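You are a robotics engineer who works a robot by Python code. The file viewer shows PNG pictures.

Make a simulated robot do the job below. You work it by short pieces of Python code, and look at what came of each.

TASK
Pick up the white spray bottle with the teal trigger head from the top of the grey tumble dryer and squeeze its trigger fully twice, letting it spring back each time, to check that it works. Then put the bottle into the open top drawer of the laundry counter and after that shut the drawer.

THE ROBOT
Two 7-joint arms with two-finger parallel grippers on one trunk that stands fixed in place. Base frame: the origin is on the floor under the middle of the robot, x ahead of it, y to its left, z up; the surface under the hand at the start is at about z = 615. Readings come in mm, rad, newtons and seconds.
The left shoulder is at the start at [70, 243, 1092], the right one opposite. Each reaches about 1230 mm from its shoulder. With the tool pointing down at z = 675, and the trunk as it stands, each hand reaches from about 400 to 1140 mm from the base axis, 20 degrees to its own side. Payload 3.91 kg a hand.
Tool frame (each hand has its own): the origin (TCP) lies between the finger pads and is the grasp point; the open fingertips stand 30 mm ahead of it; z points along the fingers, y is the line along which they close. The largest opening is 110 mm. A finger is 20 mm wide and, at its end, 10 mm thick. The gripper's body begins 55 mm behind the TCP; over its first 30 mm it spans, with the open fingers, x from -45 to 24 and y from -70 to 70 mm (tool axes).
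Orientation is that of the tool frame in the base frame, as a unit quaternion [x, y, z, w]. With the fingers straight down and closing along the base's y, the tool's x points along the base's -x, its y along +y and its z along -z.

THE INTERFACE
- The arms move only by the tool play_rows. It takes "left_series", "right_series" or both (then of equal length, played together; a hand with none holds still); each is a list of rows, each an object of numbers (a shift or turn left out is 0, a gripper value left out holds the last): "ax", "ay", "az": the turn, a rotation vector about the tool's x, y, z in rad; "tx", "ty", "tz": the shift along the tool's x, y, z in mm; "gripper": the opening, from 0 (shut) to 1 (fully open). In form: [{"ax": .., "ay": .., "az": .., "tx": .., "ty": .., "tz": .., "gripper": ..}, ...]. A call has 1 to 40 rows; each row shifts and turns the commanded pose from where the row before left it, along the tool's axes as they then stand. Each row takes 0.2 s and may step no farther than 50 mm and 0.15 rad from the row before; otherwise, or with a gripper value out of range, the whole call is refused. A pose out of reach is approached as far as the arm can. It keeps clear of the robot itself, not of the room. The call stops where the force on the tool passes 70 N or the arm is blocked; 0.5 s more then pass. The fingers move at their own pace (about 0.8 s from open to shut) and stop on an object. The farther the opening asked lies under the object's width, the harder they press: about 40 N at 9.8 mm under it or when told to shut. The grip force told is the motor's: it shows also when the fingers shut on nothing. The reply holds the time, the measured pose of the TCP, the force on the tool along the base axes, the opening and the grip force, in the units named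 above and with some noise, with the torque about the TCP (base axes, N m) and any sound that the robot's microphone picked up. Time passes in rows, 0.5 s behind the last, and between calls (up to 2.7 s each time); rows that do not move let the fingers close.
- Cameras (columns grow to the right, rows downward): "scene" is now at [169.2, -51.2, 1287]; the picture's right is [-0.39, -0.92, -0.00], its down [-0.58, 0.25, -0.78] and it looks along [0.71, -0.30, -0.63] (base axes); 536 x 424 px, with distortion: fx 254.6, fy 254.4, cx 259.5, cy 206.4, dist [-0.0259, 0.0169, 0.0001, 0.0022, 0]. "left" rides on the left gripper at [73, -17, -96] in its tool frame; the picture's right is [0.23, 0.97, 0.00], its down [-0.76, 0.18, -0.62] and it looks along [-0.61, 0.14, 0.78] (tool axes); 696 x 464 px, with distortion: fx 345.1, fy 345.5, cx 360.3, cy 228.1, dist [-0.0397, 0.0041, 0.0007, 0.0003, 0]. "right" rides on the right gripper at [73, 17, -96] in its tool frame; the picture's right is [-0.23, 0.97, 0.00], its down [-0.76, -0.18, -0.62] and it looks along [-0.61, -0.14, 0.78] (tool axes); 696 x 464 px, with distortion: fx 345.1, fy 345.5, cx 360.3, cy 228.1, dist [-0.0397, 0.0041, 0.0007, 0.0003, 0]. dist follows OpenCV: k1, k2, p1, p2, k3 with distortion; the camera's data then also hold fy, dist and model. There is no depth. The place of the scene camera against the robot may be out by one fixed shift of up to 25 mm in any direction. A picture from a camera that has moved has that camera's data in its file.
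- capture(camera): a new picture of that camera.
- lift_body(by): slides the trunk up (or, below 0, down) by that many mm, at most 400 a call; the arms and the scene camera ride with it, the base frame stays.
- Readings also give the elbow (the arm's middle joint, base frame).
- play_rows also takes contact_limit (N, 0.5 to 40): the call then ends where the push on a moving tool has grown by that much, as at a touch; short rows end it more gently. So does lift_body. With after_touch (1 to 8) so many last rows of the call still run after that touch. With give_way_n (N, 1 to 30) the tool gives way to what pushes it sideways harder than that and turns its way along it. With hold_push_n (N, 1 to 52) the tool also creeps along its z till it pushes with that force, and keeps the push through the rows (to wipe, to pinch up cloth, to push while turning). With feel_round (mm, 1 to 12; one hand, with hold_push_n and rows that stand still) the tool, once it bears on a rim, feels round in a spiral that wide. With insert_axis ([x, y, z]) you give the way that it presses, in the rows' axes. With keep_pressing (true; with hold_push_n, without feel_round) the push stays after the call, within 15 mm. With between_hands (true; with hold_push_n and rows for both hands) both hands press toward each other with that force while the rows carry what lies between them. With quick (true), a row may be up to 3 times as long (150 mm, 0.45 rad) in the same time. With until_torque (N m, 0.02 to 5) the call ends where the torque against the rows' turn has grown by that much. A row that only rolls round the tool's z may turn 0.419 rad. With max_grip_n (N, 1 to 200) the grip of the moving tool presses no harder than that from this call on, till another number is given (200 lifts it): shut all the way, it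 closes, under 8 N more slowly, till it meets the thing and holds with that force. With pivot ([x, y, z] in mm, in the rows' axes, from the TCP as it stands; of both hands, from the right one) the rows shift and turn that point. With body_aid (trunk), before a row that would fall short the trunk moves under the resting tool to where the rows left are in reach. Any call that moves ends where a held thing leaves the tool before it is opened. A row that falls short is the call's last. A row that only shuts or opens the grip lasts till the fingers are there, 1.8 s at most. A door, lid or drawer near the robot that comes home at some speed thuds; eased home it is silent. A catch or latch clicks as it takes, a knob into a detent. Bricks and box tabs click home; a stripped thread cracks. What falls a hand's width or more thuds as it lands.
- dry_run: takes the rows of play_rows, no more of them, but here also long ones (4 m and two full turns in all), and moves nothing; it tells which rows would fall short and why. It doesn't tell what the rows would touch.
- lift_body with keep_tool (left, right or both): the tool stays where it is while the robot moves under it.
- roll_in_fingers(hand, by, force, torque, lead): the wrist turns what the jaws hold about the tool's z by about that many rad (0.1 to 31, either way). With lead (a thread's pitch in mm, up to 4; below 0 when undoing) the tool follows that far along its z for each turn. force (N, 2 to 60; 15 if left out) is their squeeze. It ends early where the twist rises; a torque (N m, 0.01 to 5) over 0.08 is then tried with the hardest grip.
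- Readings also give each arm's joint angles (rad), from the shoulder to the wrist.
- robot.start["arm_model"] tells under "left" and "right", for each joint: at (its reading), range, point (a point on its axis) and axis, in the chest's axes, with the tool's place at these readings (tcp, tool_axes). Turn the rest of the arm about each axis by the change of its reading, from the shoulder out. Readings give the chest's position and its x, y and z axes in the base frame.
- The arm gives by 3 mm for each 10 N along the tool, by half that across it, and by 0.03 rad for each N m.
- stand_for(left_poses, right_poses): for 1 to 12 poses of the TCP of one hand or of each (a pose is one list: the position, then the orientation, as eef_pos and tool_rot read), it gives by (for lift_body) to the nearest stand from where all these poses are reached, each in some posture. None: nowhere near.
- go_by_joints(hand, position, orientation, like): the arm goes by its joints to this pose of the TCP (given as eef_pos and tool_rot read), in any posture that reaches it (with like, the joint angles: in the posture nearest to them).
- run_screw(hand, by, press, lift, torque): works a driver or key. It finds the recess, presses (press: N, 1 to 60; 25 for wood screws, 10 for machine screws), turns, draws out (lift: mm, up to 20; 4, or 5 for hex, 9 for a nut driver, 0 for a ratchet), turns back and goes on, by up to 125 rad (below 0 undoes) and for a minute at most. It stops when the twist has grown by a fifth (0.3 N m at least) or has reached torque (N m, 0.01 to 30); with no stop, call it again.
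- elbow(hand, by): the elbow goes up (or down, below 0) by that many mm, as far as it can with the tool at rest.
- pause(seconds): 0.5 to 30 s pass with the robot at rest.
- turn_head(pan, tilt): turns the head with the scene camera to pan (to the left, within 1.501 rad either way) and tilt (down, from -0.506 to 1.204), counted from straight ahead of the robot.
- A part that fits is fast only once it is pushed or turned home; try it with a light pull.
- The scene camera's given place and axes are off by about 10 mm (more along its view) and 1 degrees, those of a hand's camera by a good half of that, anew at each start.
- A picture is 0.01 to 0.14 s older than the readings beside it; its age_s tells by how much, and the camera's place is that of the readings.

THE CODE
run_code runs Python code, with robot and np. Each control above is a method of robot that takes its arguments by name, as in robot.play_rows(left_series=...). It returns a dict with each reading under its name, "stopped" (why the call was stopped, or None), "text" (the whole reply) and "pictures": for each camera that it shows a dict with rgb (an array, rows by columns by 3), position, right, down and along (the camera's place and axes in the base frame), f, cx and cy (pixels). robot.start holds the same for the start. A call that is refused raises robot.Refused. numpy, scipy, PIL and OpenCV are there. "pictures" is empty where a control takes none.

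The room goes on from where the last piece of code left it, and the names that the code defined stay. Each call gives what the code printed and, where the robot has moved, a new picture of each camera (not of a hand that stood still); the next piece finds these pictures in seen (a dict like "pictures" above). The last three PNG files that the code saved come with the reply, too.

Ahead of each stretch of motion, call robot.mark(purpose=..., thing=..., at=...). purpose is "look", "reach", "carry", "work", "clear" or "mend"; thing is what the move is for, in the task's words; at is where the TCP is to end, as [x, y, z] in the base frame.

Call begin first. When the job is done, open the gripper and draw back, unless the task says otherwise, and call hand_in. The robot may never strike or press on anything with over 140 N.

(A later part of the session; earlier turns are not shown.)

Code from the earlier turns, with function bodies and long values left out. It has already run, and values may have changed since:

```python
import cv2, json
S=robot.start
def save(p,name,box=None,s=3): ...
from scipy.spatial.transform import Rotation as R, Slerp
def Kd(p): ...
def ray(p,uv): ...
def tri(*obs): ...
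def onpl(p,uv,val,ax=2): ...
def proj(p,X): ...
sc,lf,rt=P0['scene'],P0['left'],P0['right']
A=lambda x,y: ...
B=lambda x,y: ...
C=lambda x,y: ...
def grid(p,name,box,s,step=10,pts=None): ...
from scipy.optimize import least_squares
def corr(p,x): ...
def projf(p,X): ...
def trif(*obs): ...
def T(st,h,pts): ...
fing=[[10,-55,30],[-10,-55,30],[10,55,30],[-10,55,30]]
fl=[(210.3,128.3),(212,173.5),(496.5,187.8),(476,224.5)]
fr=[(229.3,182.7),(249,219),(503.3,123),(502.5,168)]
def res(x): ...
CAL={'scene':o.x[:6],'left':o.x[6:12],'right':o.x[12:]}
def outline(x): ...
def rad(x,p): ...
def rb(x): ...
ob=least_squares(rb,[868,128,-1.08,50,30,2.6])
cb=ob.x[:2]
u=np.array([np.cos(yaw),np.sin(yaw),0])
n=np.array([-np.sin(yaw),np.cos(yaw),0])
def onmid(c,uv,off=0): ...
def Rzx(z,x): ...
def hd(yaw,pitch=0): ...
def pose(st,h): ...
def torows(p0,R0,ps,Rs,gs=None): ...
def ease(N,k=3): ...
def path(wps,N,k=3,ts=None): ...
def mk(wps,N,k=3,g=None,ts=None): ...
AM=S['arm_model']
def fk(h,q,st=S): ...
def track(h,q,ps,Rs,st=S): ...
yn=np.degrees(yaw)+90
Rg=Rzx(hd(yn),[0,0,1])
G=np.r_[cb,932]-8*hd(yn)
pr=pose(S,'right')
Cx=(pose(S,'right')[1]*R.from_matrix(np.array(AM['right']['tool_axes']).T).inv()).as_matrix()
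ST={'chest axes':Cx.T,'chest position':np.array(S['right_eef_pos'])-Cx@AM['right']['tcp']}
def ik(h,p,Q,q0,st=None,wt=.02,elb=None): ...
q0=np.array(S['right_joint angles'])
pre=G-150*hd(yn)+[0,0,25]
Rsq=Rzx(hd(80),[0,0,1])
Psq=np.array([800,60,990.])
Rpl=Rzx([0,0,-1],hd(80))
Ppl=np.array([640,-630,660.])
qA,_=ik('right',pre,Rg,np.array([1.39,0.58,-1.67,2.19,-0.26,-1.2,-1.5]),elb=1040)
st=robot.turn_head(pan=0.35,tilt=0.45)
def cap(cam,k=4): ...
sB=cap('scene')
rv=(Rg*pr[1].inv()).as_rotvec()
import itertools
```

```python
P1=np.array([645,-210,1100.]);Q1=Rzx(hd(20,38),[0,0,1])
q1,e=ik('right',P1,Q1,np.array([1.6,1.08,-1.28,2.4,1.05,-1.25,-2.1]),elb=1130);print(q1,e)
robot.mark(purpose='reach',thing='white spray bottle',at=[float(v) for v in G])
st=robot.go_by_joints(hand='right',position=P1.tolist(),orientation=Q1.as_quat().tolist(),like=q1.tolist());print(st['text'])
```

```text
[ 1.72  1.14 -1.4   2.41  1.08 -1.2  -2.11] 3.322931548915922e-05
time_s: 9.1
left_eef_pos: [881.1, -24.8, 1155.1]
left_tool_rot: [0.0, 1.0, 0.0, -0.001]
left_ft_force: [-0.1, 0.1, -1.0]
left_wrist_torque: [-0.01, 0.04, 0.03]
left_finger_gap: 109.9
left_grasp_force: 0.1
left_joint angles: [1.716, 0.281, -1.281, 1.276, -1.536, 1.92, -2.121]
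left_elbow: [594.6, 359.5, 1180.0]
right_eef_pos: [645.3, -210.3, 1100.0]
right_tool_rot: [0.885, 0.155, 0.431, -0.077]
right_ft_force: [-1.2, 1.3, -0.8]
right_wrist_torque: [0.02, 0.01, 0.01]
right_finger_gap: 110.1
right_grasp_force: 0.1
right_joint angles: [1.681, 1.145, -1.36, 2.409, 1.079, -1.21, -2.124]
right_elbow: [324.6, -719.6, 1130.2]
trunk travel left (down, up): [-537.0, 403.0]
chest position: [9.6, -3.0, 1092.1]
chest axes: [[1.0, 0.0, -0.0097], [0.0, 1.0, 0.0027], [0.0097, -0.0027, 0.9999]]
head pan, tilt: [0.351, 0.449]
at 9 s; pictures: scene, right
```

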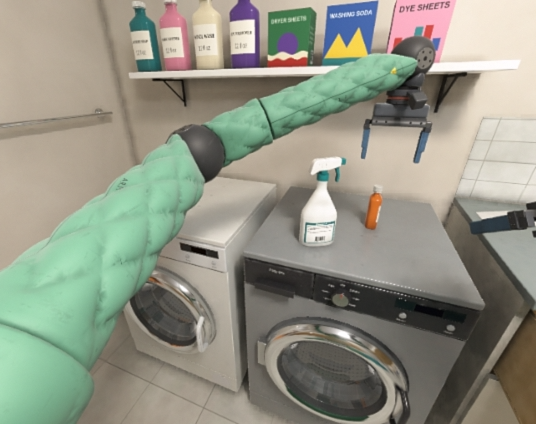

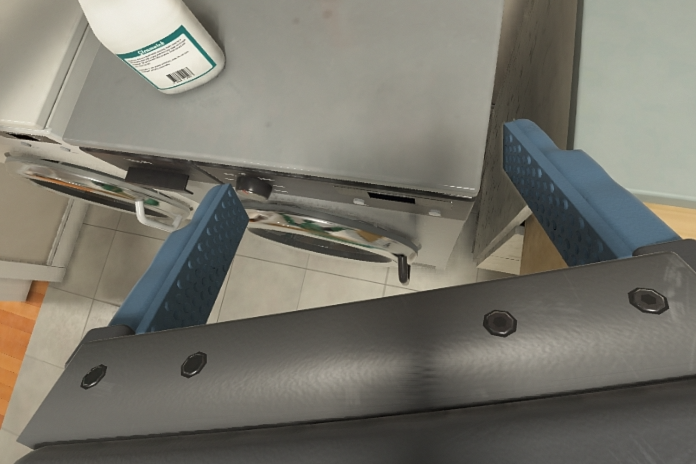

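```python
rB=seen['right'];stB=st
def box(x,y,z,d=10):
    return np.array(list(itertools.product(*[np.linspace(a,b,max(2,int((b-a)/d)+1)) for a,b in (x,y,z)])))
HAND=np.r_[box((-10,10),(55,70),(-55,30)),box((-10,10),(-70,-55),(-55,30)),box((-45,24),(-72,72),(-110,-55),15),box((24,100),(-40,40),(-135,-80),15),box((-50,50),(-50,50),(-240,-110),25)]
from scipy.spatial import cKDTree
BOT=np.r_[box((-53,53),(-32,32),(850,975)),box((-35,35),(-25,25),(975,1030)),box((-40,58),(-16,16),(1030,1121))]
BOTw=np.r_[cb,0]+BOT[:,:1]*u+BOT[:,1:2]*n+BOT[:,2:]*[0,0,1];tb=cKDTree(BOTw)
pl=pose(st,'left');pr=pose(st,'right')
Rl=Rzx(hd(-105),[0,0,1]);rv=(Rl*pl[1].inv()).as_rotvec()
Lsb=np.array([850,290,1130.])
wl=[pl,([835,90,1225],R.from_rotvec(rv*.35)*pl[1]),([835,220,1200],R.from_rotvec(rv*.72)*pl[1]),(Lsb,Rl)]
pre=G-75*hd(yn)
rv=(Rg*pr[1].inv()).as_rotvec()
wr=[pr,([715,25,975],R.from_rotvec(rv*.8)*pr[1]),(pre,Rg)]
N=22
Lp=path(wl,N);Rp=path(wr,N)
for i in range(N):
    a=Lp[0][i]+Lp[1][i].apply(HAND);b=Rp[0][i]+Rp[1][i].apply(HAND)
    print(i,tb.query(a)[0].min().round(),tb.query(b)[0].min().round(),cKDTree(a).query(b)[0].min().round(),b[:,2].min().round(),a[:,0].max().round())
rl,rr=mk(wl,N),mk(wr,N)
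print(robot.dry_run(left_series=rl,right_series=rr)['text'])
print(*track('left',st['left_joint angles'],*Lp,ST)[-1]);print(*track('right',st['right_joint angles'],*Rp,ST)[-1])
```

```text
0 24.0 307.0 187.0 1071.0 934.0
1 20.0 300.0 189.0 1066.0 938.0
2 27.0 289.0 196.0 1059.0 944.0
3 41.0 274.0 211.0 1049.0 952.0
4 53.0 259.0 229.0 1040.0 959.0
5 62.0 245.0 236.0 1031.0 967.0
6 68.0 231.0 239.0 1023.0 975.0
7 70.0 218.0 239.0 1014.0 984.0
8 71.0 205.0 238.0 1002.0 993.0
9 71.0 191.0 238.0 990.0 1000.0
10 73.0 176.0 237.0 978.0 1005.0
11 78.0 162.0 235.0 967.0 1007.0
12 81.0 148.0 234.0 956.0 1008.0
13 76.0 134.0 233.0 946.0 1006.0
14 72.0 121.0 232.0 936.0 1002.0
15 65.0 106.0 231.0 926.0 997.0
16 59.0 89.0 227.0 916.0 991.0
17 57.0 71.0 222.0 906.0 984.0
18 61.0 51.0 216.0 896.0 975.0
19 68.0 36.0 211.0 889.0 968.0
20 74.0 26.0 207.0 884.0 963.0
21 77.0 21.0 206.0 882.0 960.0
max step 24.2 0.103
max step 22.6 0.044
every row is in reach
[ 1.18  0.82 -0.82  1.37 -0.41  1.46 -1.2 ] [448.3  615.   964.62] 9.544371524546376e-16
[ 1.25  0.51 -1.52  2.   -0.29 -1.06 -1.59] [ 546.56 -477.1   933.49] 8.658520208137441e-16
at 9 s; pictures: scene
```

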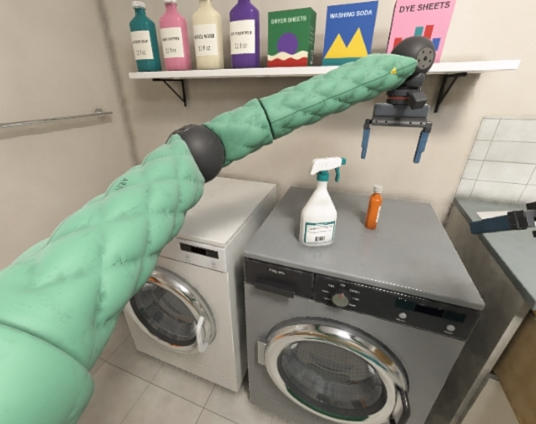

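```python
rv=(Rl*pl[1].inv()).as_rotvec()
wl=[pl,([862,5,1200],R.from_rotvec(rv*.13)*pl[1]),([835,100,1230],R.from_rotvec(rv*.38)*pl[1]),([835,220,1200],R.from_rotvec(rv*.72)*pl[1]),(Lsb,Rl)]
rl=mk(wl,N)
def brief(st,hs=('left','right')):
    print('t',st['time_s'],'stopped',st['stopped'])
    for h in hs: print(h,st[h+'_eef_pos'],st[h+'_tool_rot'],'F',st[h+'_ft_force'],'T',st[h+'_wrist_torque'],'gap',st[h+'_finger_gap'],st[h+'_grasp_force'],'\n   q',st[h+'_joint angles'],'elb',st[h+'_elbow'])
    for ln in st['text'].split('\n'):
        if not ln.startswith(('left_','right_','time_s','chest axes','head pan','trunk')): print(ln)
st=robot.play_rows(left_series=rl[:14],right_series=rr[:14]);brief(st)
print(*track('right',stB['right_joint angles'],*Rp,ST)[13])
```

```text
max step 23.5 0.103
t 13.1 stopped None
left [834.5, 203.2, 1207.9] [-0.309, 0.801, -0.309, -0.408] F [0.0, -0.6, 0.4] T [0.0, -0.02, -0.02] gap 109.9 0.1 
   q [1.648, 0.719, -1.267, 1.306, -0.525, 1.703, -1.527] elb [499.9, 571.0, 1132.4]
right [708.5, 14.3, 980.5] [0.746, 0.155, 0.634, -0.133] F [-0.8, 0.0, -0.2] T [0.0, -0.01, 0.01] gap 110.1 0.1 
   q [1.325, 0.696, -1.48, 2.297, 0.005, -1.196, -1.712] elb [499.6, -561.6, 987.9]
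left joints allow a turn about the tool's z of: [1.745, -5.061]
right joints allow a turn about the tool's z of: [3.665, -2.443]
chest position: [10.5, 0.9, 1091.1]
[ 1.35  0.69 -1.5   2.29  0.   -1.2  -1.69] [ 511.22 -561.42  988.26] 1.0159009534872186e-15
at 13 s; pictures: scene, right, left
```

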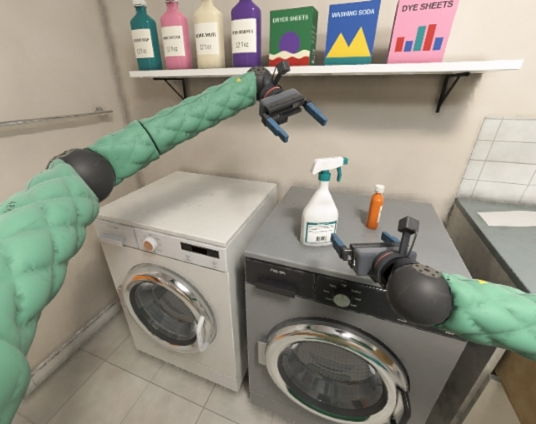

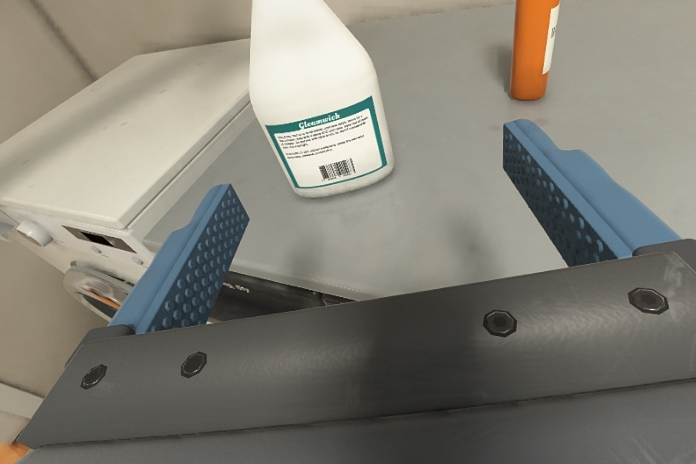

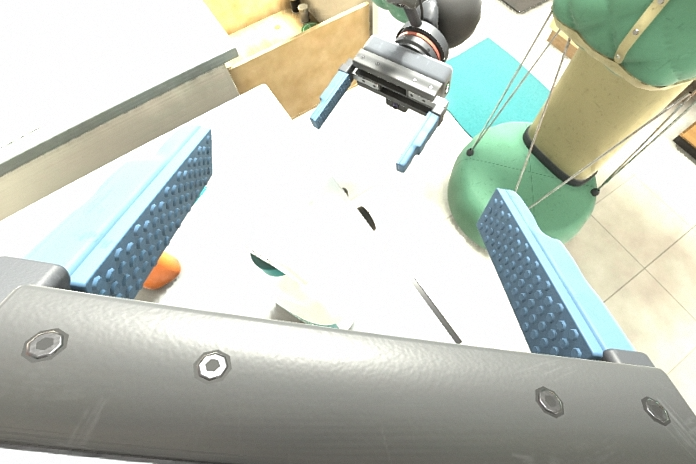

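```python
rC=seen['right'];stC=st;lC=seen['left']
st=robot.play_rows(left_series=rl[14:],right_series=rr[14:]);brief(st)
rD=cap('right');stD=st
def ov(p,x,zs=(855,866,934)):
    O=outline(x)[::20];return np.concatenate([projf(p,np.c_[O,np.full(len(O),z)]) for z in zs])
grid(rB,'a.png',(70,0,240,110),7,20)
grid(rC,'b.png',(230,20,420,210),6,20,ov(corr(rC,CAL['right']),ob.x))
grid(rD,'c.png',(200,0,500,270),4,20,ov(corr(rD,CAL['right']),ob.x))
```

```text
t 15.9 stopped None
left [847.3, 291.3, 1130.1] [-0.429, 0.563, -0.431, -0.56] F [-0.2, 0.4, -0.5] T [-0.03, -0.01, -0.01] gap 109.9 0.1 
   q [1.405, 0.908, -1.21, 1.382, -0.188, 1.396, -1.375] elb [426.7, 650.5, 1044.3]
right [796.7, 96.4, 931.8] [0.691, 0.151, 0.692, -0.147] F [0.2, -0.1, -0.6] T [0.0, -0.02, -0.04] gap 110.1 0.1 
   q [1.234, 0.517, -1.501, 2.009, -0.3, -1.052, -1.613] elb [532.4, -478.9, 933.5]
left joints allow a turn about the tool's z of: [2.094, -4.887]
right joints allow a turn about the tool's z of: [3.316, -2.443]
chest position: [10.8, 2.9, 1091.9]
at 16 s; pictures: scene, right, left, a.png, b.png, c.png
```

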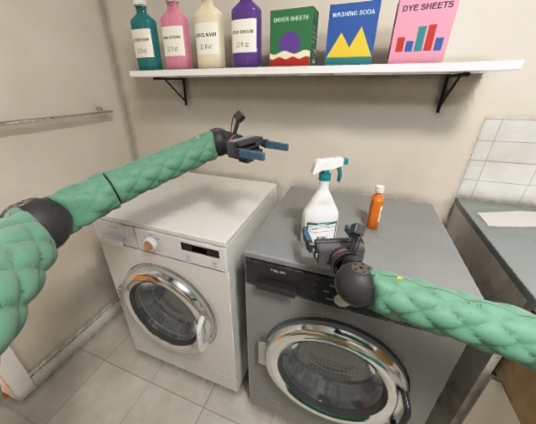

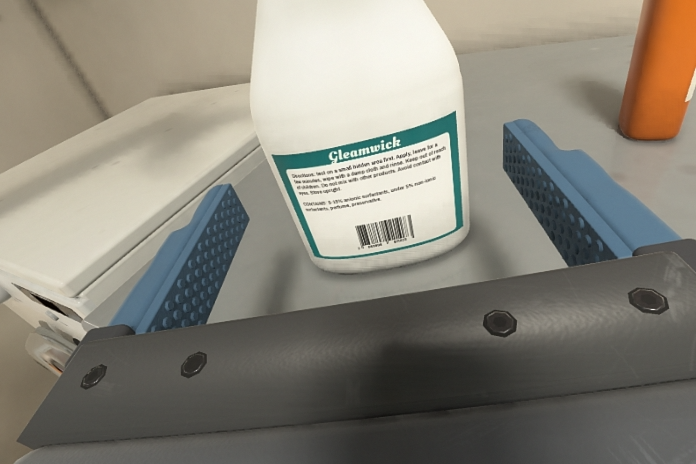

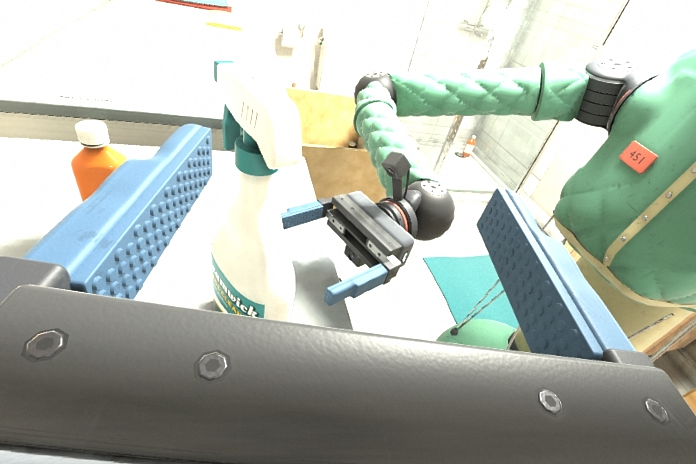

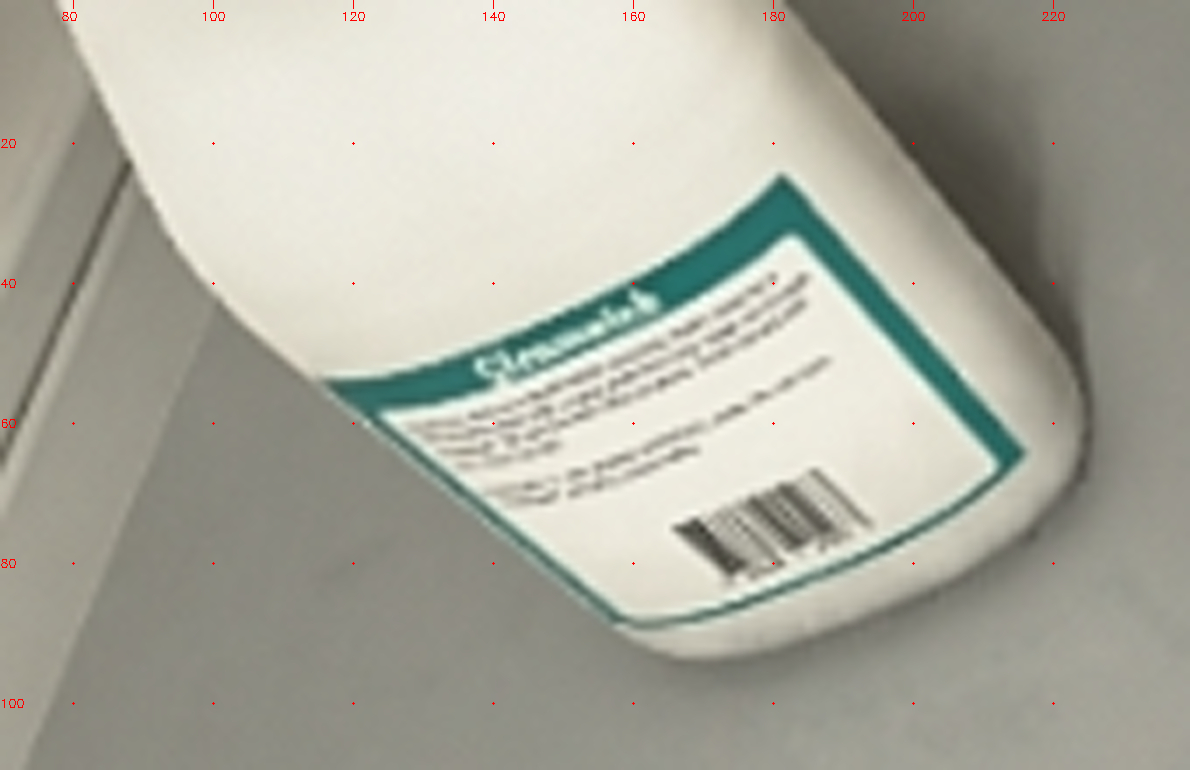

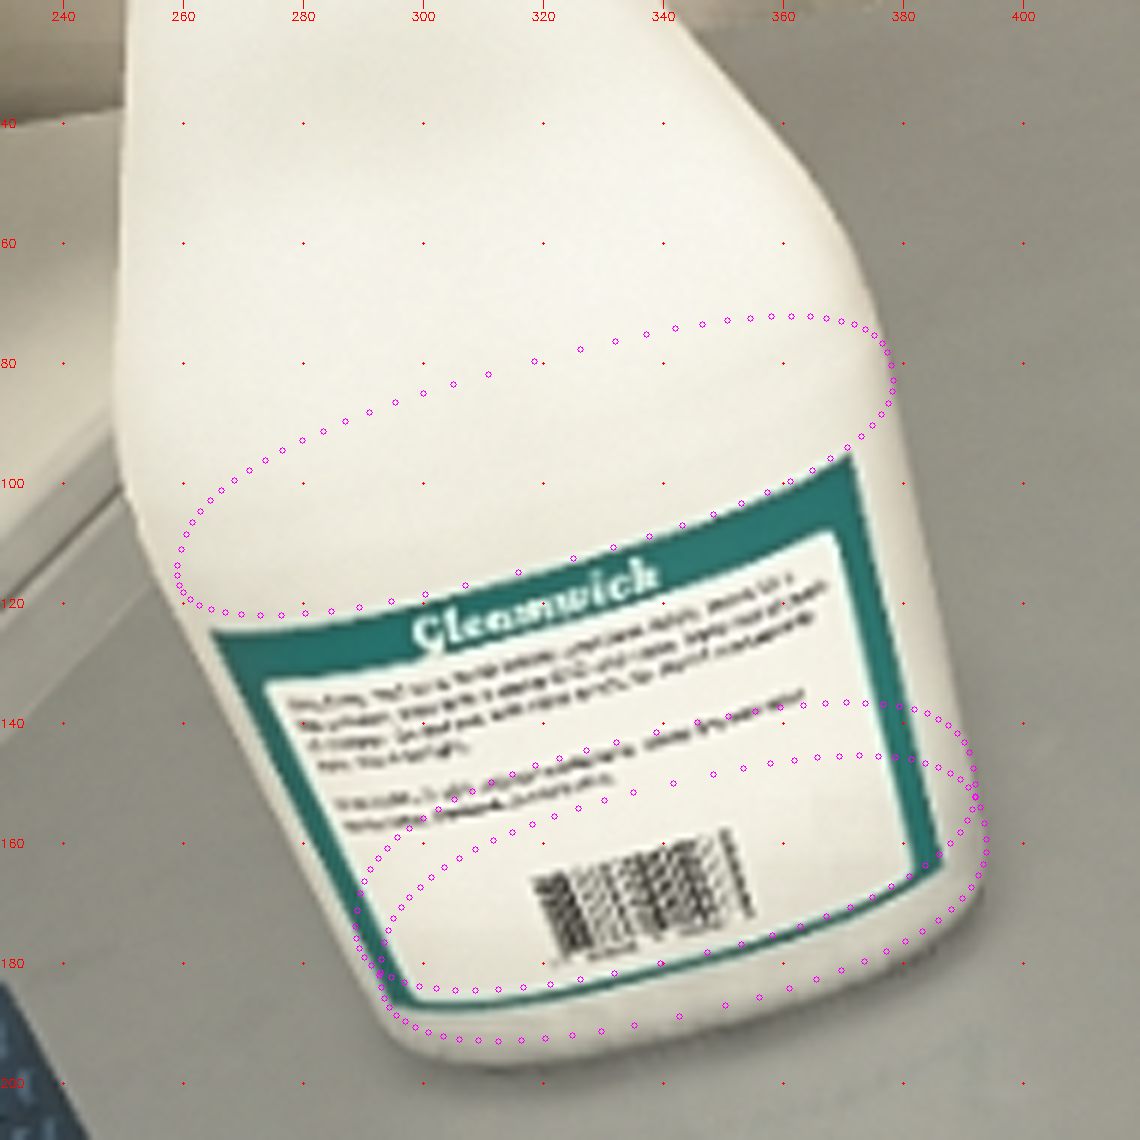

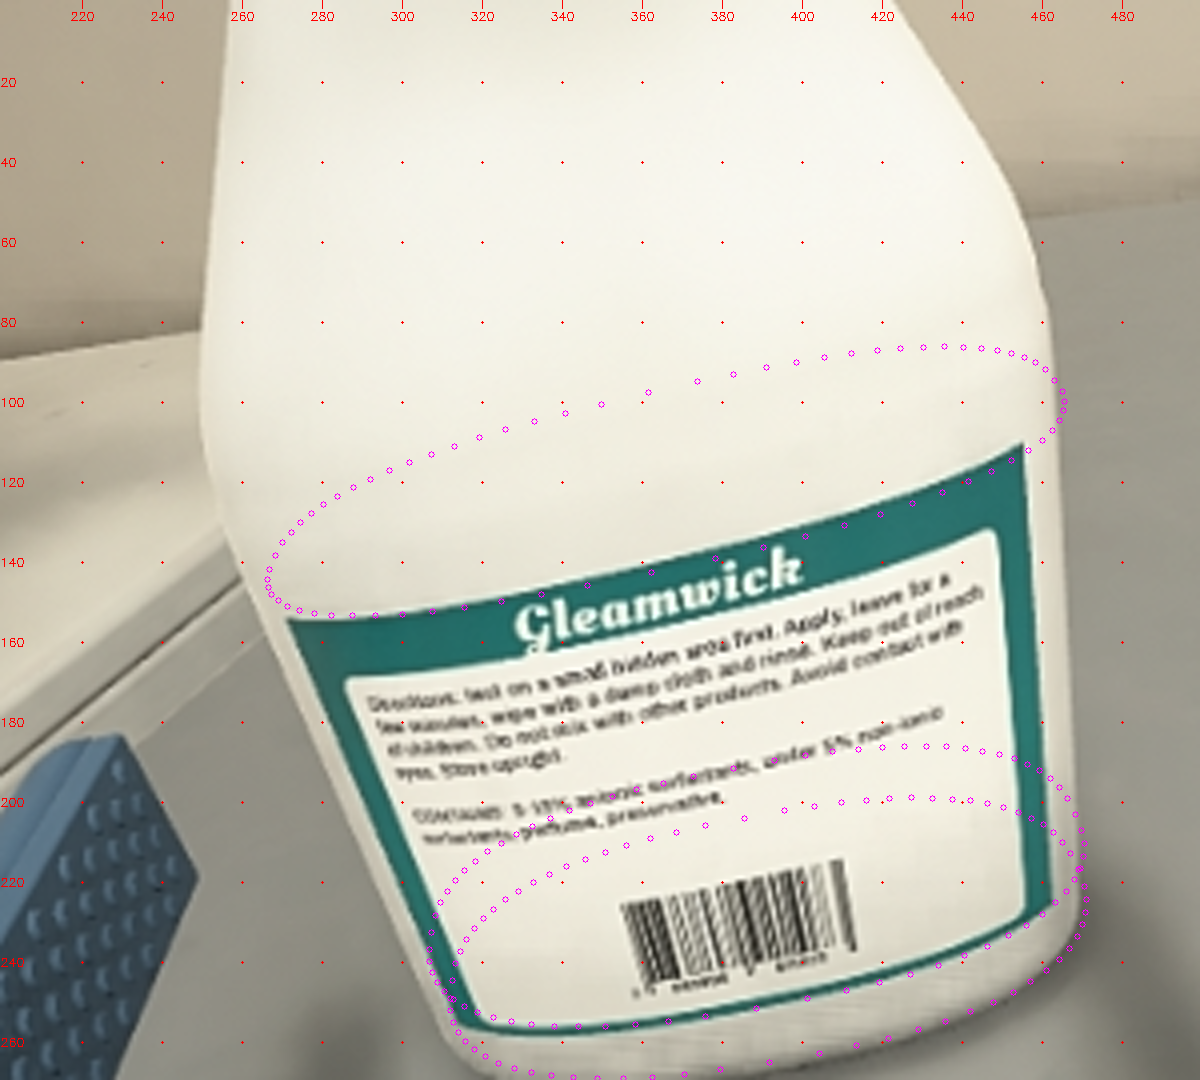

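```python
lD=seen['left'];sD=seen['scene']
obsR={'TR':[(181.3,24.3),(371.3,94.8),(455.4,109.8)],'BR':[(216.2,64.2),(386.8,163.5),(462.8,225)],'TL':[None,(264.4,124.7),(271,154)],'BL':[None,(295.3,187),(314.3,256.3)],
'iTR':[(182.6,32.7),(368.2,107.5),(448.5,131.3)],'iTL':[(123,58.3),(273.2,133),(285,168.7)],'bTL':[(165.7,74.7),(318.3,165.6),(354.5,225.7)],'bTR':[(186.7,66.4),(350.8,157.5),(410,214.3)],'bBR':[(194.3,74.3),(355,172),(413.7,236.7)]}
def edge(p,a,b,k=5,w=4):
    g=cv2.GaussianBlur(p['rgb'].astype(np.float32).mean(2),(0,0),.7);out=[]
    for f_ in np.linspace(0,1,k):
        x,y=np.array(a)*(1-f_)+np.array(b)*f_;y=int(round(y));xs=np.arange(int(x)-w,int(x)+w+1)
        d=abs(g[y,xs+1]-g[y,xs-1]);i=int(np.clip(d.argmax(),1,len(d)-2))
        out.append((xs[i]+.5*(d[i-1]-d[i+1])/(d[i-1]-2*d[i]+d[i+1]),y))
    return out
sils=[(0,edge(rB,(186,5),(212,38),w=3)),(1,edge(rC,(261,123),(284,170),w=2)),(1,edge(rC,(379,87),(390,140),w=3)),(2,edge(rD,(267,158),(300,230),w=2)),(2,edge(rD,(464,110),(468,200),w=3))]
for i,e in sils: print(i,np.round(e,1).tolist())
def r2(x,show=False):
    cs=[corr(p,x[:6]) for p in (rB,rC,rD)];bx=x[6:12]
    e=[x[:3]/4,x[3:6]/.008,(projf(cs[2],T(stD,'right',np.array(fing)+[0,0,x[12]]))-fr).ravel()/.7,[x[12]/2]]
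    X={}
    for k,v in obsR.items():
        oo=[(c,uv) for c,uv in zip(cs,v) if uv];X[k]=trif(*oo)
        for c,uv in oo:e.append((projf(c,X[k])[0]-uv)/.6)
        e.append([(rad(bx,X[k])-.2)/.7])
    O=outline(bx)
    for i,ed in sils:
        for uv in ed:
            o_,v=ray(cs[i],uv);nn=np.array([-v[1],v[0]]);nn/=np.linalg.norm(nn)
            if (bx[:2]-o_[:2])@nn>0: nn=-nn
            e.append([((O-o_[:2])@nn).max()/.5])
    e.append([(X['TR'][2]-X['TL'][2])/.5,(X['BR'][2]-X['BL'][2])/.7,(bx[5]-2.6)/.5])
    uu=np.array([np.cos(bx[2]),np.sin(bx[2])]);nn=np.array([-uu[1],uu[0]])
    for a,b in (('TR','TL'),('iTR','iTL'),('BR','BL')):
        e.append([((X[a]+X[b])[:2]/2-bx[:2])@uu/.5,(X[a]-X[b])[:2]@nn/1.5])
    if show:
        for k in X:print(k,X[k])
    return np.concatenate(e)
o2=least_squares(r2,np.r_[CAL['right'],ob.x,0],x_scale=[5]*3+[.01]*3+[5,5,.05,5,5,.5,2],loss='soft_l1')
print(o2.x[:3],o2.x[3:6]*1000,o2.x[6:],np.degrees(o2.x[8])+90,o2.cost);print(r2(o2.x,True).round(1))
p,Q=pose(stD,'right');print('centre in tool',Q.inv().apply(np.r_[o2.x[6:8],932]-p))
```

```text
0 [[185.5, 5.0], [192.0, 13.0], [199.2, 22.0], [205.8, 30.0], [212.0, 38.0]]
1 [[259.3, 123.0], [265.5, 135.0], [272.7, 146.0], [278.7, 158.0], [284.6, 170.0]]
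1 [[378.6, 87.0], [381.2, 100.0], [384.2, 114.0], [386.9, 127.0], [389.4, 140.0]]
2 [[266.1, 158.0], [274.0, 176.0], [282.0, 194.0], [290.0, 212.0], [300.6, 230.0]]
2 [[463.9, 110.0], [465.0, 132.0], [466.1, 155.0], [467.2, 178.0], [468.2, 200.0]]
code7:12: RuntimeWarning: divide by zero encountered in power
  u=a*np.sign(np.cos(t))*abs(np.cos(t))**(2/n);v=b*np.sign(np.sin(t))*abs(np.sin(t))**(2/n)
code7:12: RuntimeWarning: invalid value encountered in multiply
  u=a*np.sign(np.cos(t))*abs(np.cos(t))**(2/n);v=b*np.sign(np.sin(t))*abs(np.sin(t))**(2/n)
[-0.02 -0.59 10.87] [ 20.46 -18.05   4.45] [876.31 133.55  -1.09  51.72  28.68   2.73   7.19] 27.469728337391743 31.958477259452728
TR [878.48  84.72 938.07]
BR [879.36  85.71 869.84]
TL [837.95 163.57 938.48]
BL [838.69 164.5  870.18]
iTR [874.2   87.73 929.86]
iTL [837.22 158.3  931.33]
bTL [844.13 133.13 893.  ]
bTR [858.27 107.29 891.8 ]
bBR [858.22 107.66 876.16]
[-0.  -0.1  2.7  2.6 -2.3  0.6 -0.  -0.2  0.9  2.  -1.  -2.2  0.4  1.3  3.6  0.6  0.2 -1.  -0.   0.6 -0.8  1.2  0.1 -0.1 -0.7 -0.1  0.8  0.4 -0.8  0.  -0.
 -0.   0.   0.7 -0.1  0.   0.2 -0.1 -0.2  0.9  0.6 -0.9 -0.3  0.  -1.1  0.5  1.7  0.7 -0.7 -0.5 -1.7 -1.5  1.1  0.4  0.3 -0.7  0.1  0.5 -1.   0.3  0.  -0.
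 -0.2  0.2  0.2 -0.3 -0.6  0.2  0.2 -0.3 -0.5  0.1  0.4 -0.8  0.2 -0.   0.  -0.1  0.3 -0.6 -0.4  2.1  2.1  1.9 -1.2 -1.  -0.9 -0.6 -0.  -0.6 -0.5 -0.4 -0.4
  2.5 -0.1  0.2  0.6  1.   1.4 -0.8 -0.5  0.3  0.  -0.3 -0.3  0.2 -1.  -0.2]
centre in tool [ 0.19 -1.07 87.84]
at 16 s; pictures: none, as the robot has not moved
```

```python
def intool(p,st,h):
    P,Q=pose(st,h);return Q.inv().apply(p['position']-P),Q.inv().apply(p['along'])*1000,Q.inv().apply(p['right'])*1000
for p,s_ in ((rt,S),(rB,stB),(rC,stC),(rD,stD)):print(*intool(p,s_,'right'))
for p,s_ in ((lf,S),(lC,stC),(lD,stD)):print(*intool(p,s_,'left'))
lD=cap('left',6)
def gam(p,g=3):
    q=dict(p);q['rgb']=(255*(p['rgb']/255.)**g).astype(np.uint8);return q
grid(gam(lD,2),'a.png',(190,40,400,330),4,20)
grid(gam(rD,.6),'b.png',(120,170,270,345),6,20)
grid(gam(rD,.6),'c.png',(490,110,660,275),6,20)
```

```text
[ 73.7  18.  -94.3] [-606.3 -141.4  782.5] [-227.2  973.8    0. ]
[ 72.16  17.84 -96.43] [-607.05 -142.27  781.85] [-225.63  974.26    2.24]
[ 72.65  18.9  -96.54] [-607.02 -140.04  782.34] [-227.23  973.82   -1.98]
[ 72.02  17.92 -95.79] [-606.54 -140.96  782.42] [-226.08  974.05    0.2 ]
[ 71.59 -17.5  -94.56] [-608.86  142.2   780.48] [226.6  974.    -0.65]
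[ 74.03 -16.99 -94.79] [-608.64  137.84  781.42] [226.66 973.97   4.71]
[ 73.06 -18.1  -95.13] [-606.14  139.72  782.99] [226.9  973.87   1.74]
at 16 s; pictures: a.png, b.png, c.png
```

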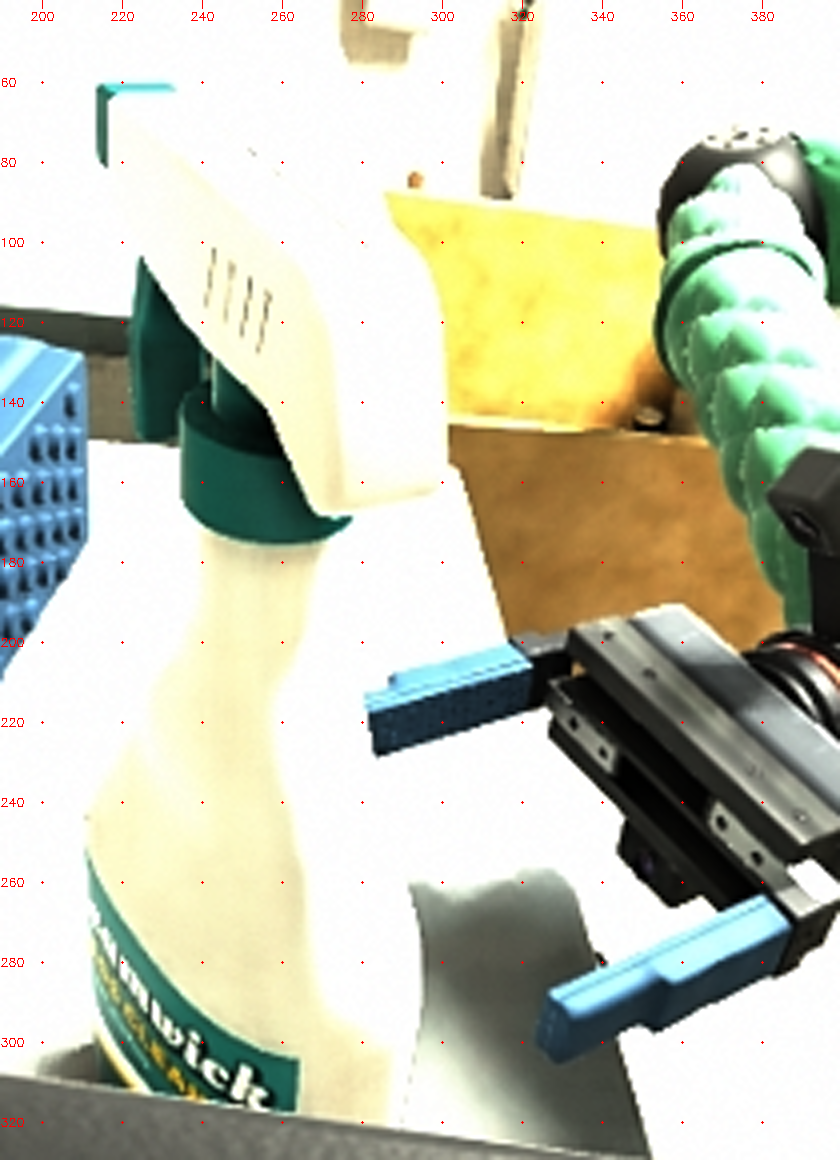

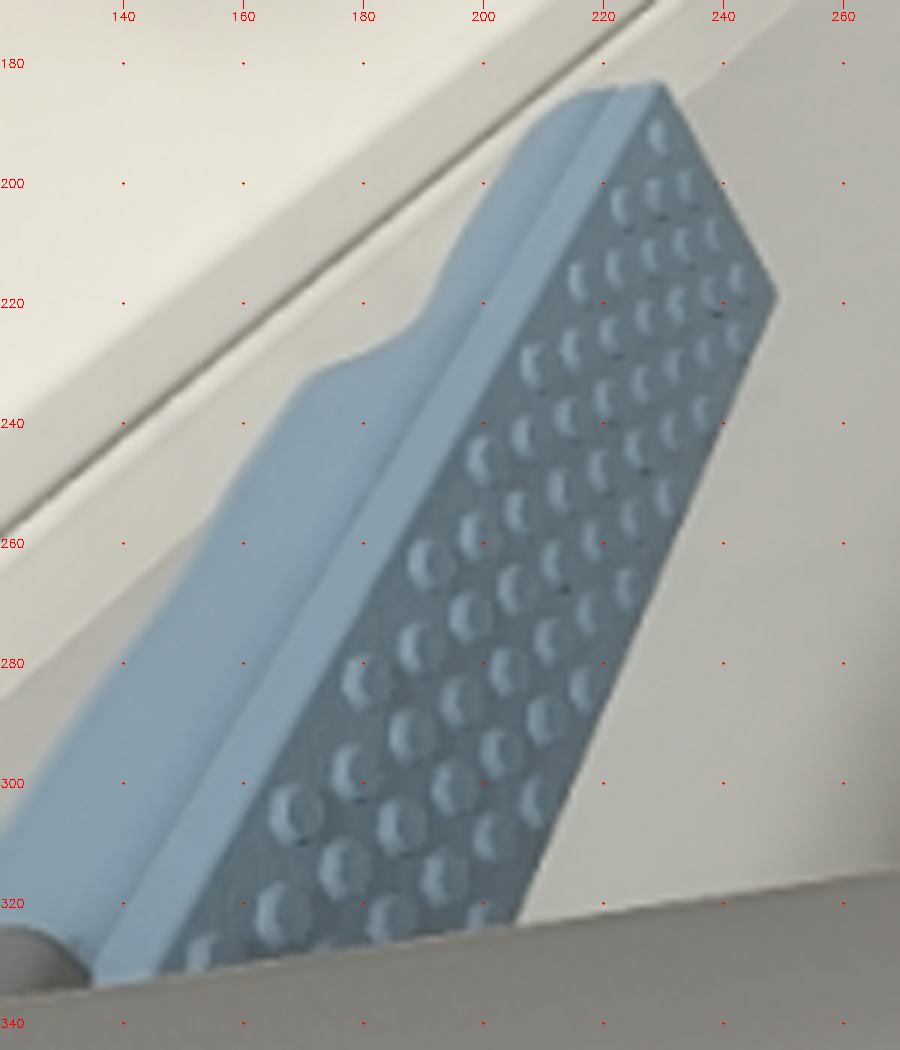

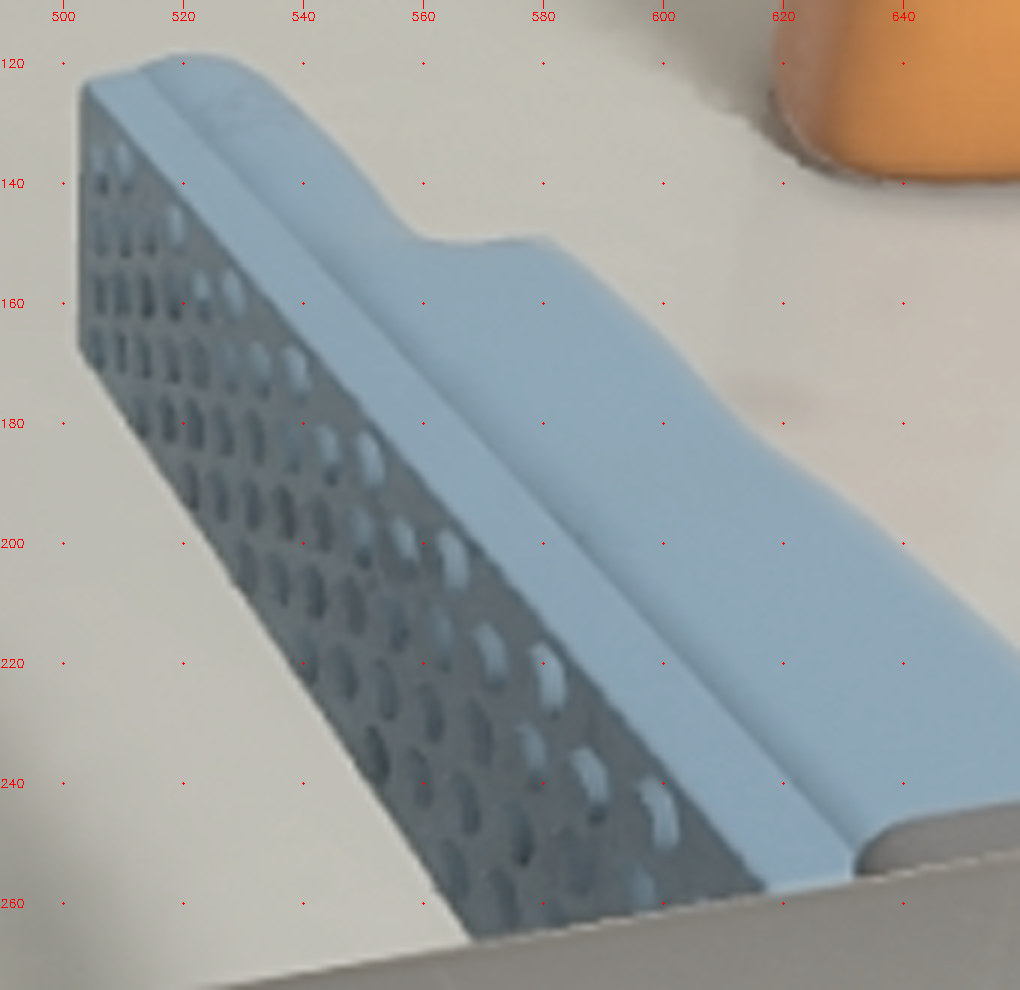

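```python
NOM={'left':(np.array([73,-17.5,-95.5]),np.array([[.2267,.974,0],[-.7617,.1773,-.6232],[-.607,.1413,.782]])),
     'right':(np.array([73,17.5,-95.5]),np.array([[-.2267,.974,0],[-.7617,-.1773,-.6232],[-.607,-.1413,.782]]))}
def hcam(h,x,st=None,dx=None,img=None):
    p=dict(img or rt);P,Q=(np.zeros(3),R.identity()) if st is None else pose(st,h)
    if dx is not None: P=P+dx[:3];Q=Q*R.from_rotvec(dx[3:])
    p['position']=P+Q.apply(NOM[h][0]);p['right'],p['down'],p['along']=Q.apply(NOM[h][1])
    return corr(p,x)
linesR=[(0,(145.5,332)),(1,(205.3,323.7)),(2,(617.7,258.3)),(3,(568,266.3))]
def r3(x,show=False):
    xr,xl,bx=x[:6],x[6:12],x[12:18];tz,hw=x[18:20];D=x[20:].reshape(-1,6)
    F=np.array([[hw,-55,tz],[-hw,-55,tz],[hw,55,tz],[-hw,55,tz]])
    e=[xr[:3]/4,xr[3:]/.008,xl[:3]/4,xl[3:]/.008,[(tz-30)/1.5,(hw-10)/.5],(D[:,:3]/.7).ravel(),(D[:,3:]/.003).ravel()]
    c0=hcam('right',xr);e.append((projf(c0,F)-fr).ravel()/.6);e.append((projf(hcam('left',xl),F)-fl).ravel()/.6)
    for i,uv in linesR:
        o_,v=ray(c0,uv);nn=np.cross(v,[0,0,1]);e.append([(F[i]-o_)@nn/np.linalg.norm(nn)/.3])
    cs=[hcam('right',xr,stB,D[0]),hcam('right',xr,stC,D[1]),hcam('right',xr,stD),hcam('left',xl,S,D[2]),hcam('left',xl,stD,D[3])]
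    e.append((projf(cs[4],T(stD,'right',F))-[(326.3,287),(323,301),(281,214.5),(283.2,228.7)]).ravel()/1)
    X={}
    for k,v in obsR.items():
        v=v+[{'TR':(478.7,82.8),'BR':(460.5,63.5)}.get(k)]
        oo=[(c,uv) for c,uv in zip(cs,v) if uv];X[k]=trif(*oo)
        for c,uv in oo:e.append((projf(c,X[k])[0]-uv)/.6)
        e.append([(rad(bx,X[k])-.2)/.7])
    O=outline(bx)
    for i,ed in sils+[(3,[(452.5,90.5),(476,124)]),(4,[(211.5,258),(212.7,290)])]:
        for uv in ed:
            o_,v=ray(cs[i],uv);nn=np.array([-v[1],v[0]]);nn/=np.linalg.norm(nn)
            if (bx[:2]-o_[:2])@nn>0: nn=-nn
            e.append([((O-o_[:2])@nn).max()/.6])
    e.append([(X['TR'][2]-X['TL'][2])/.5,(X['BR'][2]-X['BL'][2])/.7,(bx[5]-2.6)/.4])
    uu=np.array([np.cos(bx[2]),np.sin(bx[2])]);nn=np.array([-uu[1],uu[0]])
    for a,b in (('TR','TL'),('BR','BL')):
        e.append([((X[a]+X[b])[:2]/2-bx[:2])@uu/.5,(X[a]-X[b])[:2]@nn/1.])
    if show:
        for k in X:print(k,X[k])
    return np.concatenate(e)
s6=[5]*3+[.01]*3
o3=least_squares(r3,np.r_[CAL['right'],CAL['left'],ob.x,30,10,np.zeros(24)],x_scale=s6*2+[5,5,.05,5,5,.2,2,1]+s6*4,max_nfev=25)
x3=o3.x;print(x3[:3],x3[3:6]*1000,x3[6:9],x3[9:12]*1000,x3[12:20],np.degrees(x3[14])+90,o3.cost);print(r3(x3,True).round(1))
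p,Q=pose(stD,'right');print('centre in tool',Q.inv().apply(np.r_[x3[12:14],932]-p))
```

```text
[-1.39  4.35  3.48] [ 7.05 -4.7   4.38] [3.41 0.35 8.61] [-1.21 -7.52 -3.31] [870.96 131.25  -1.09  52.09  29.46   3.04  27.58   9.55] 27.62509523101304 120.87590926832605
TR [872.3   81.38 936.43]
BR [872.52  81.55 867.19]
TL [830.55 160.94 937.03]
BL [830.83 161.24 867.79]
iTR [867.86  84.47 928.12]
iTL [831.28 156.76 928.52]
bTL [838.5  131.34 889.14]
bTR [852.14 104.37 888.77]
bBR [851.98 104.59 872.79]
[-0.3  1.1  0.9  0.9 -0.6  0.5  0.9  0.1  2.2 -0.2 -0.9 -0.4 -1.6 -0.9 -0.4 -0.4  0.6 -0.7 -1.2  2.9 -0.7  1.8  0.5  0.  -0.6 -0.2  0.3  0.3  0.2 -0.  -0.5
  0.2 -2.1  0.8 -0.2  3.1 -0.8 -1.3  0.   0.6 -0.4  0.1 -0.2  0.2  0.3  0.1  0.1 -1.2  0.2  0.1 -0.5  0.5 -0.4  0.8 -1.  -0.6  0.3  0.2  3.3 -2.2  3.4 -4.
 -4.5  4.4 -7.9  2.6 -0.  -0.3  0.4  0.3  0.6  0.2  0.8 -0.1  0.6 -0.1 -0.1  0.3  0.1  0.4  0.3  0.4  0.1  0.2  0.3 -0.1 -0.4  0.2  1.   0.  -0.  -0.1  0.
  0.6  0.1  0.1  0.2  0.  -0.4 -0.4  0.   0.2  0.1  0.2 -0.1 -0.7 -0.1 -0.9 -0.2 -0.2  0.   0.5  0.3 -0.5 -1.1 -0.5 -0.3  0.6  0.5 -0.3 -0.  -0.4 -0.1 -0.
  0.5 -0.2 -0.5  0.4 -0.4  1.4  1.2  1.2  1.   1.3 -1.2 -1.   1.1  1.1  1.1 -0.6 -0.6 -0.7 -0.7 -0.3 -0.7 -0.6 -0.5 -0.5  2.  -0.6 -0.5 -0.4 -0.4 -0.3 -0.1
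  0.3 -0.4 -1.9 -1.2 -0.8  1.1 -0.2  0.1 -0.4 -0. ]
centre in tool [ 0.19 -1.18 82.02]
at 16 s; pictures: none, as the robot has not moved
```

```python
p,Q=pose(stD,'right')
Cb=p+Q.apply([0,-1.1,84.5]);Cb[2]=932
yn=27.3;Rg=Rzx(hd(yn),[0,0,1]);G=Cb-8*hd(yn)
ps=[Cb-d*hd(yn) for d in (72,58,45,33,22,14,8)]
ps[0]=(p+ps[1])/2
Rs=[Slerp([0,1],R.concatenate([Q,Rg]))(.5)]+[Rg]*6
rows=torows(p,Q,ps,Rs)
robot.mark(purpose='reach',thing='white spray bottle',at=G.tolist())
st=robot.play_rows(right_series=rows,contact_limit=3);brief(st,['right']);print(G)
rE=cap('right');lE=cap('left');stE=st
grid(gam(lE,2),'a.png',(190,40,400,330),4,20)
```

```text
t 19.4 stopped None
right [866.8, 128.3, 931.0] [0.689, 0.167, 0.686, -0.165] F [0.2, 0.5, -0.2] T [0.01, -0.01, 0.0] gap 110.1 0.1 
   q [1.271, 0.447, -1.499, 1.827, -0.276, -0.892, -1.583] elb [553.1, -445.2, 946.8]
right joints allow a turn about the tool's z of: [3.142, -2.443]
chest position: [11.3, 3.3, 1091.9]
[866.14 128.53 932.  ]
at 19 s; pictures: scene, right, a.png
```

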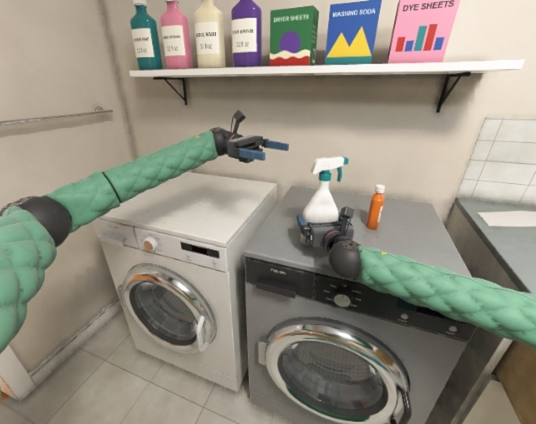

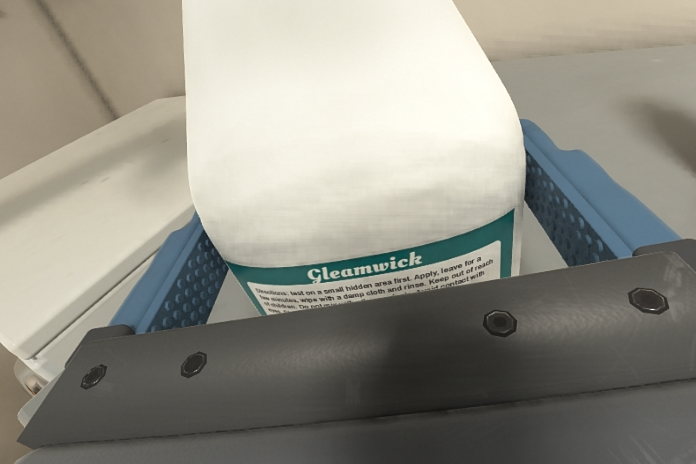

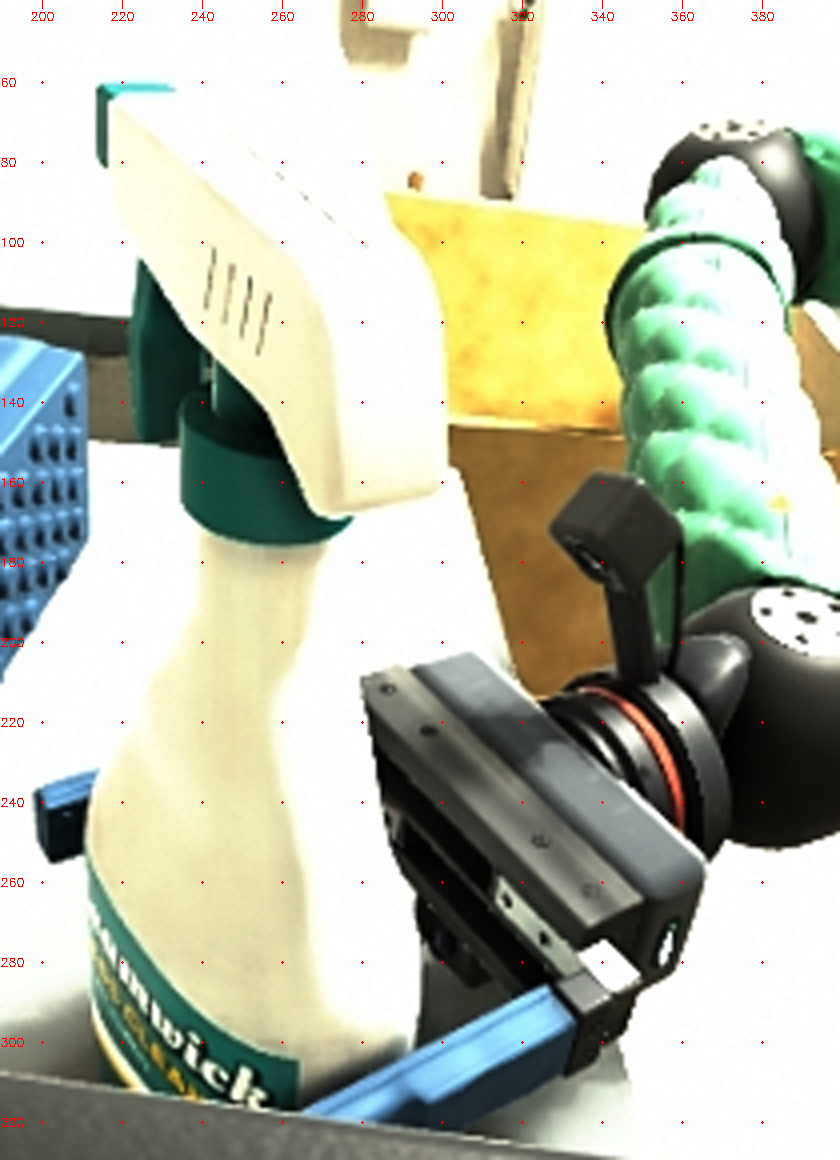

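```python
st=robot.play_rows(right_series=[{'gripper':0}]);brief(st,['right']);stF=st
rF=cap('right',1)
p,Q=pose(st,'right')
Rsq=Rzx(hd(75),[0,0,1]);Psq=np.array([789.,126,1002])
w=[(p,Q),(p+[-4,0,35],R.from_rotvec([0,0,.04])*Q),(Psq,Rsq)]
rows=mk(w,14,k=2,ts=[0,.25,1])
a=track('right',st['right_joint angles'],*path(w,14,2,[0,.25,1]),ST);print(*a[-1],min(b[1][2] for b in a))
d=robot.dry_run(right_series=rows)['text'];print(d)
if 97<st['right_finger_gap']<108 and st['right_grasp_force']>25 and 'every row' in d:
    robot.mark(purpose='carry',thing='white spray bottle',at=Psq.tolist())
    st=robot.play_rows(right_series=rows);brief(st)
    stG=st;lG=cap('left',6);sG=cap('scene',6);rG=cap('right',1)
    grid(gam(lG,2),'a.png',(230,20,460,240),5,20)
```

```text
t 20.4 stopped None
right [867.2, 128.5, 931.3] [0.688, 0.164, 0.686, -0.17] F [-0.6, 1.1, -0.2] T [0.01, -0.07, -0.03] gap 102.4 39.4 
   q [1.267, 0.447, -1.494, 1.826, -0.281, -0.887, -1.576] elb [553.0, -441.4, 940.0]
right joints allow a turn about the tool's z of: [3.142, -2.443]
chest position: [11.2, 3.2, 1091.8]
max step 12.5 0.106
[ 1.4   0.59 -1.52  1.84 -0.14  0.07 -1.58] [ 543.68 -517.98 1008.26] 2.007471122518941e-15 938.6824056365584
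every row is in reach
t 23.7 stopped None
left [847.3, 291.3, 1130.0] [-0.43, 0.562, -0.432, -0.559] F [-0.2, 0.4, -0.1] T [-0.04, 0.01, 0.0] gap 109.9 0.2 
   q [1.415, 0.913, -1.225, 1.386, -0.18, 1.393, -1.382] elb [425.0, 649.6, 1048.7]
right [787.3, 125.4, 1002.9] [0.562, 0.434, 0.56, -0.428] F [0.5, 0.9, -7.2] T [-0.06, 0.0, 0.04] gap 102.9 39.8 
   q [1.405, 0.606, -1.517, 1.848, -0.157, 0.07, -1.571] elb [530.5, -520.5, 1019.0]
right joints allow a turn about the tool's z of: [5.934, -2.443]
chest position: [12.5, 2.4, 1091.6]
at 24 s; pictures: scene, right, a.png
```

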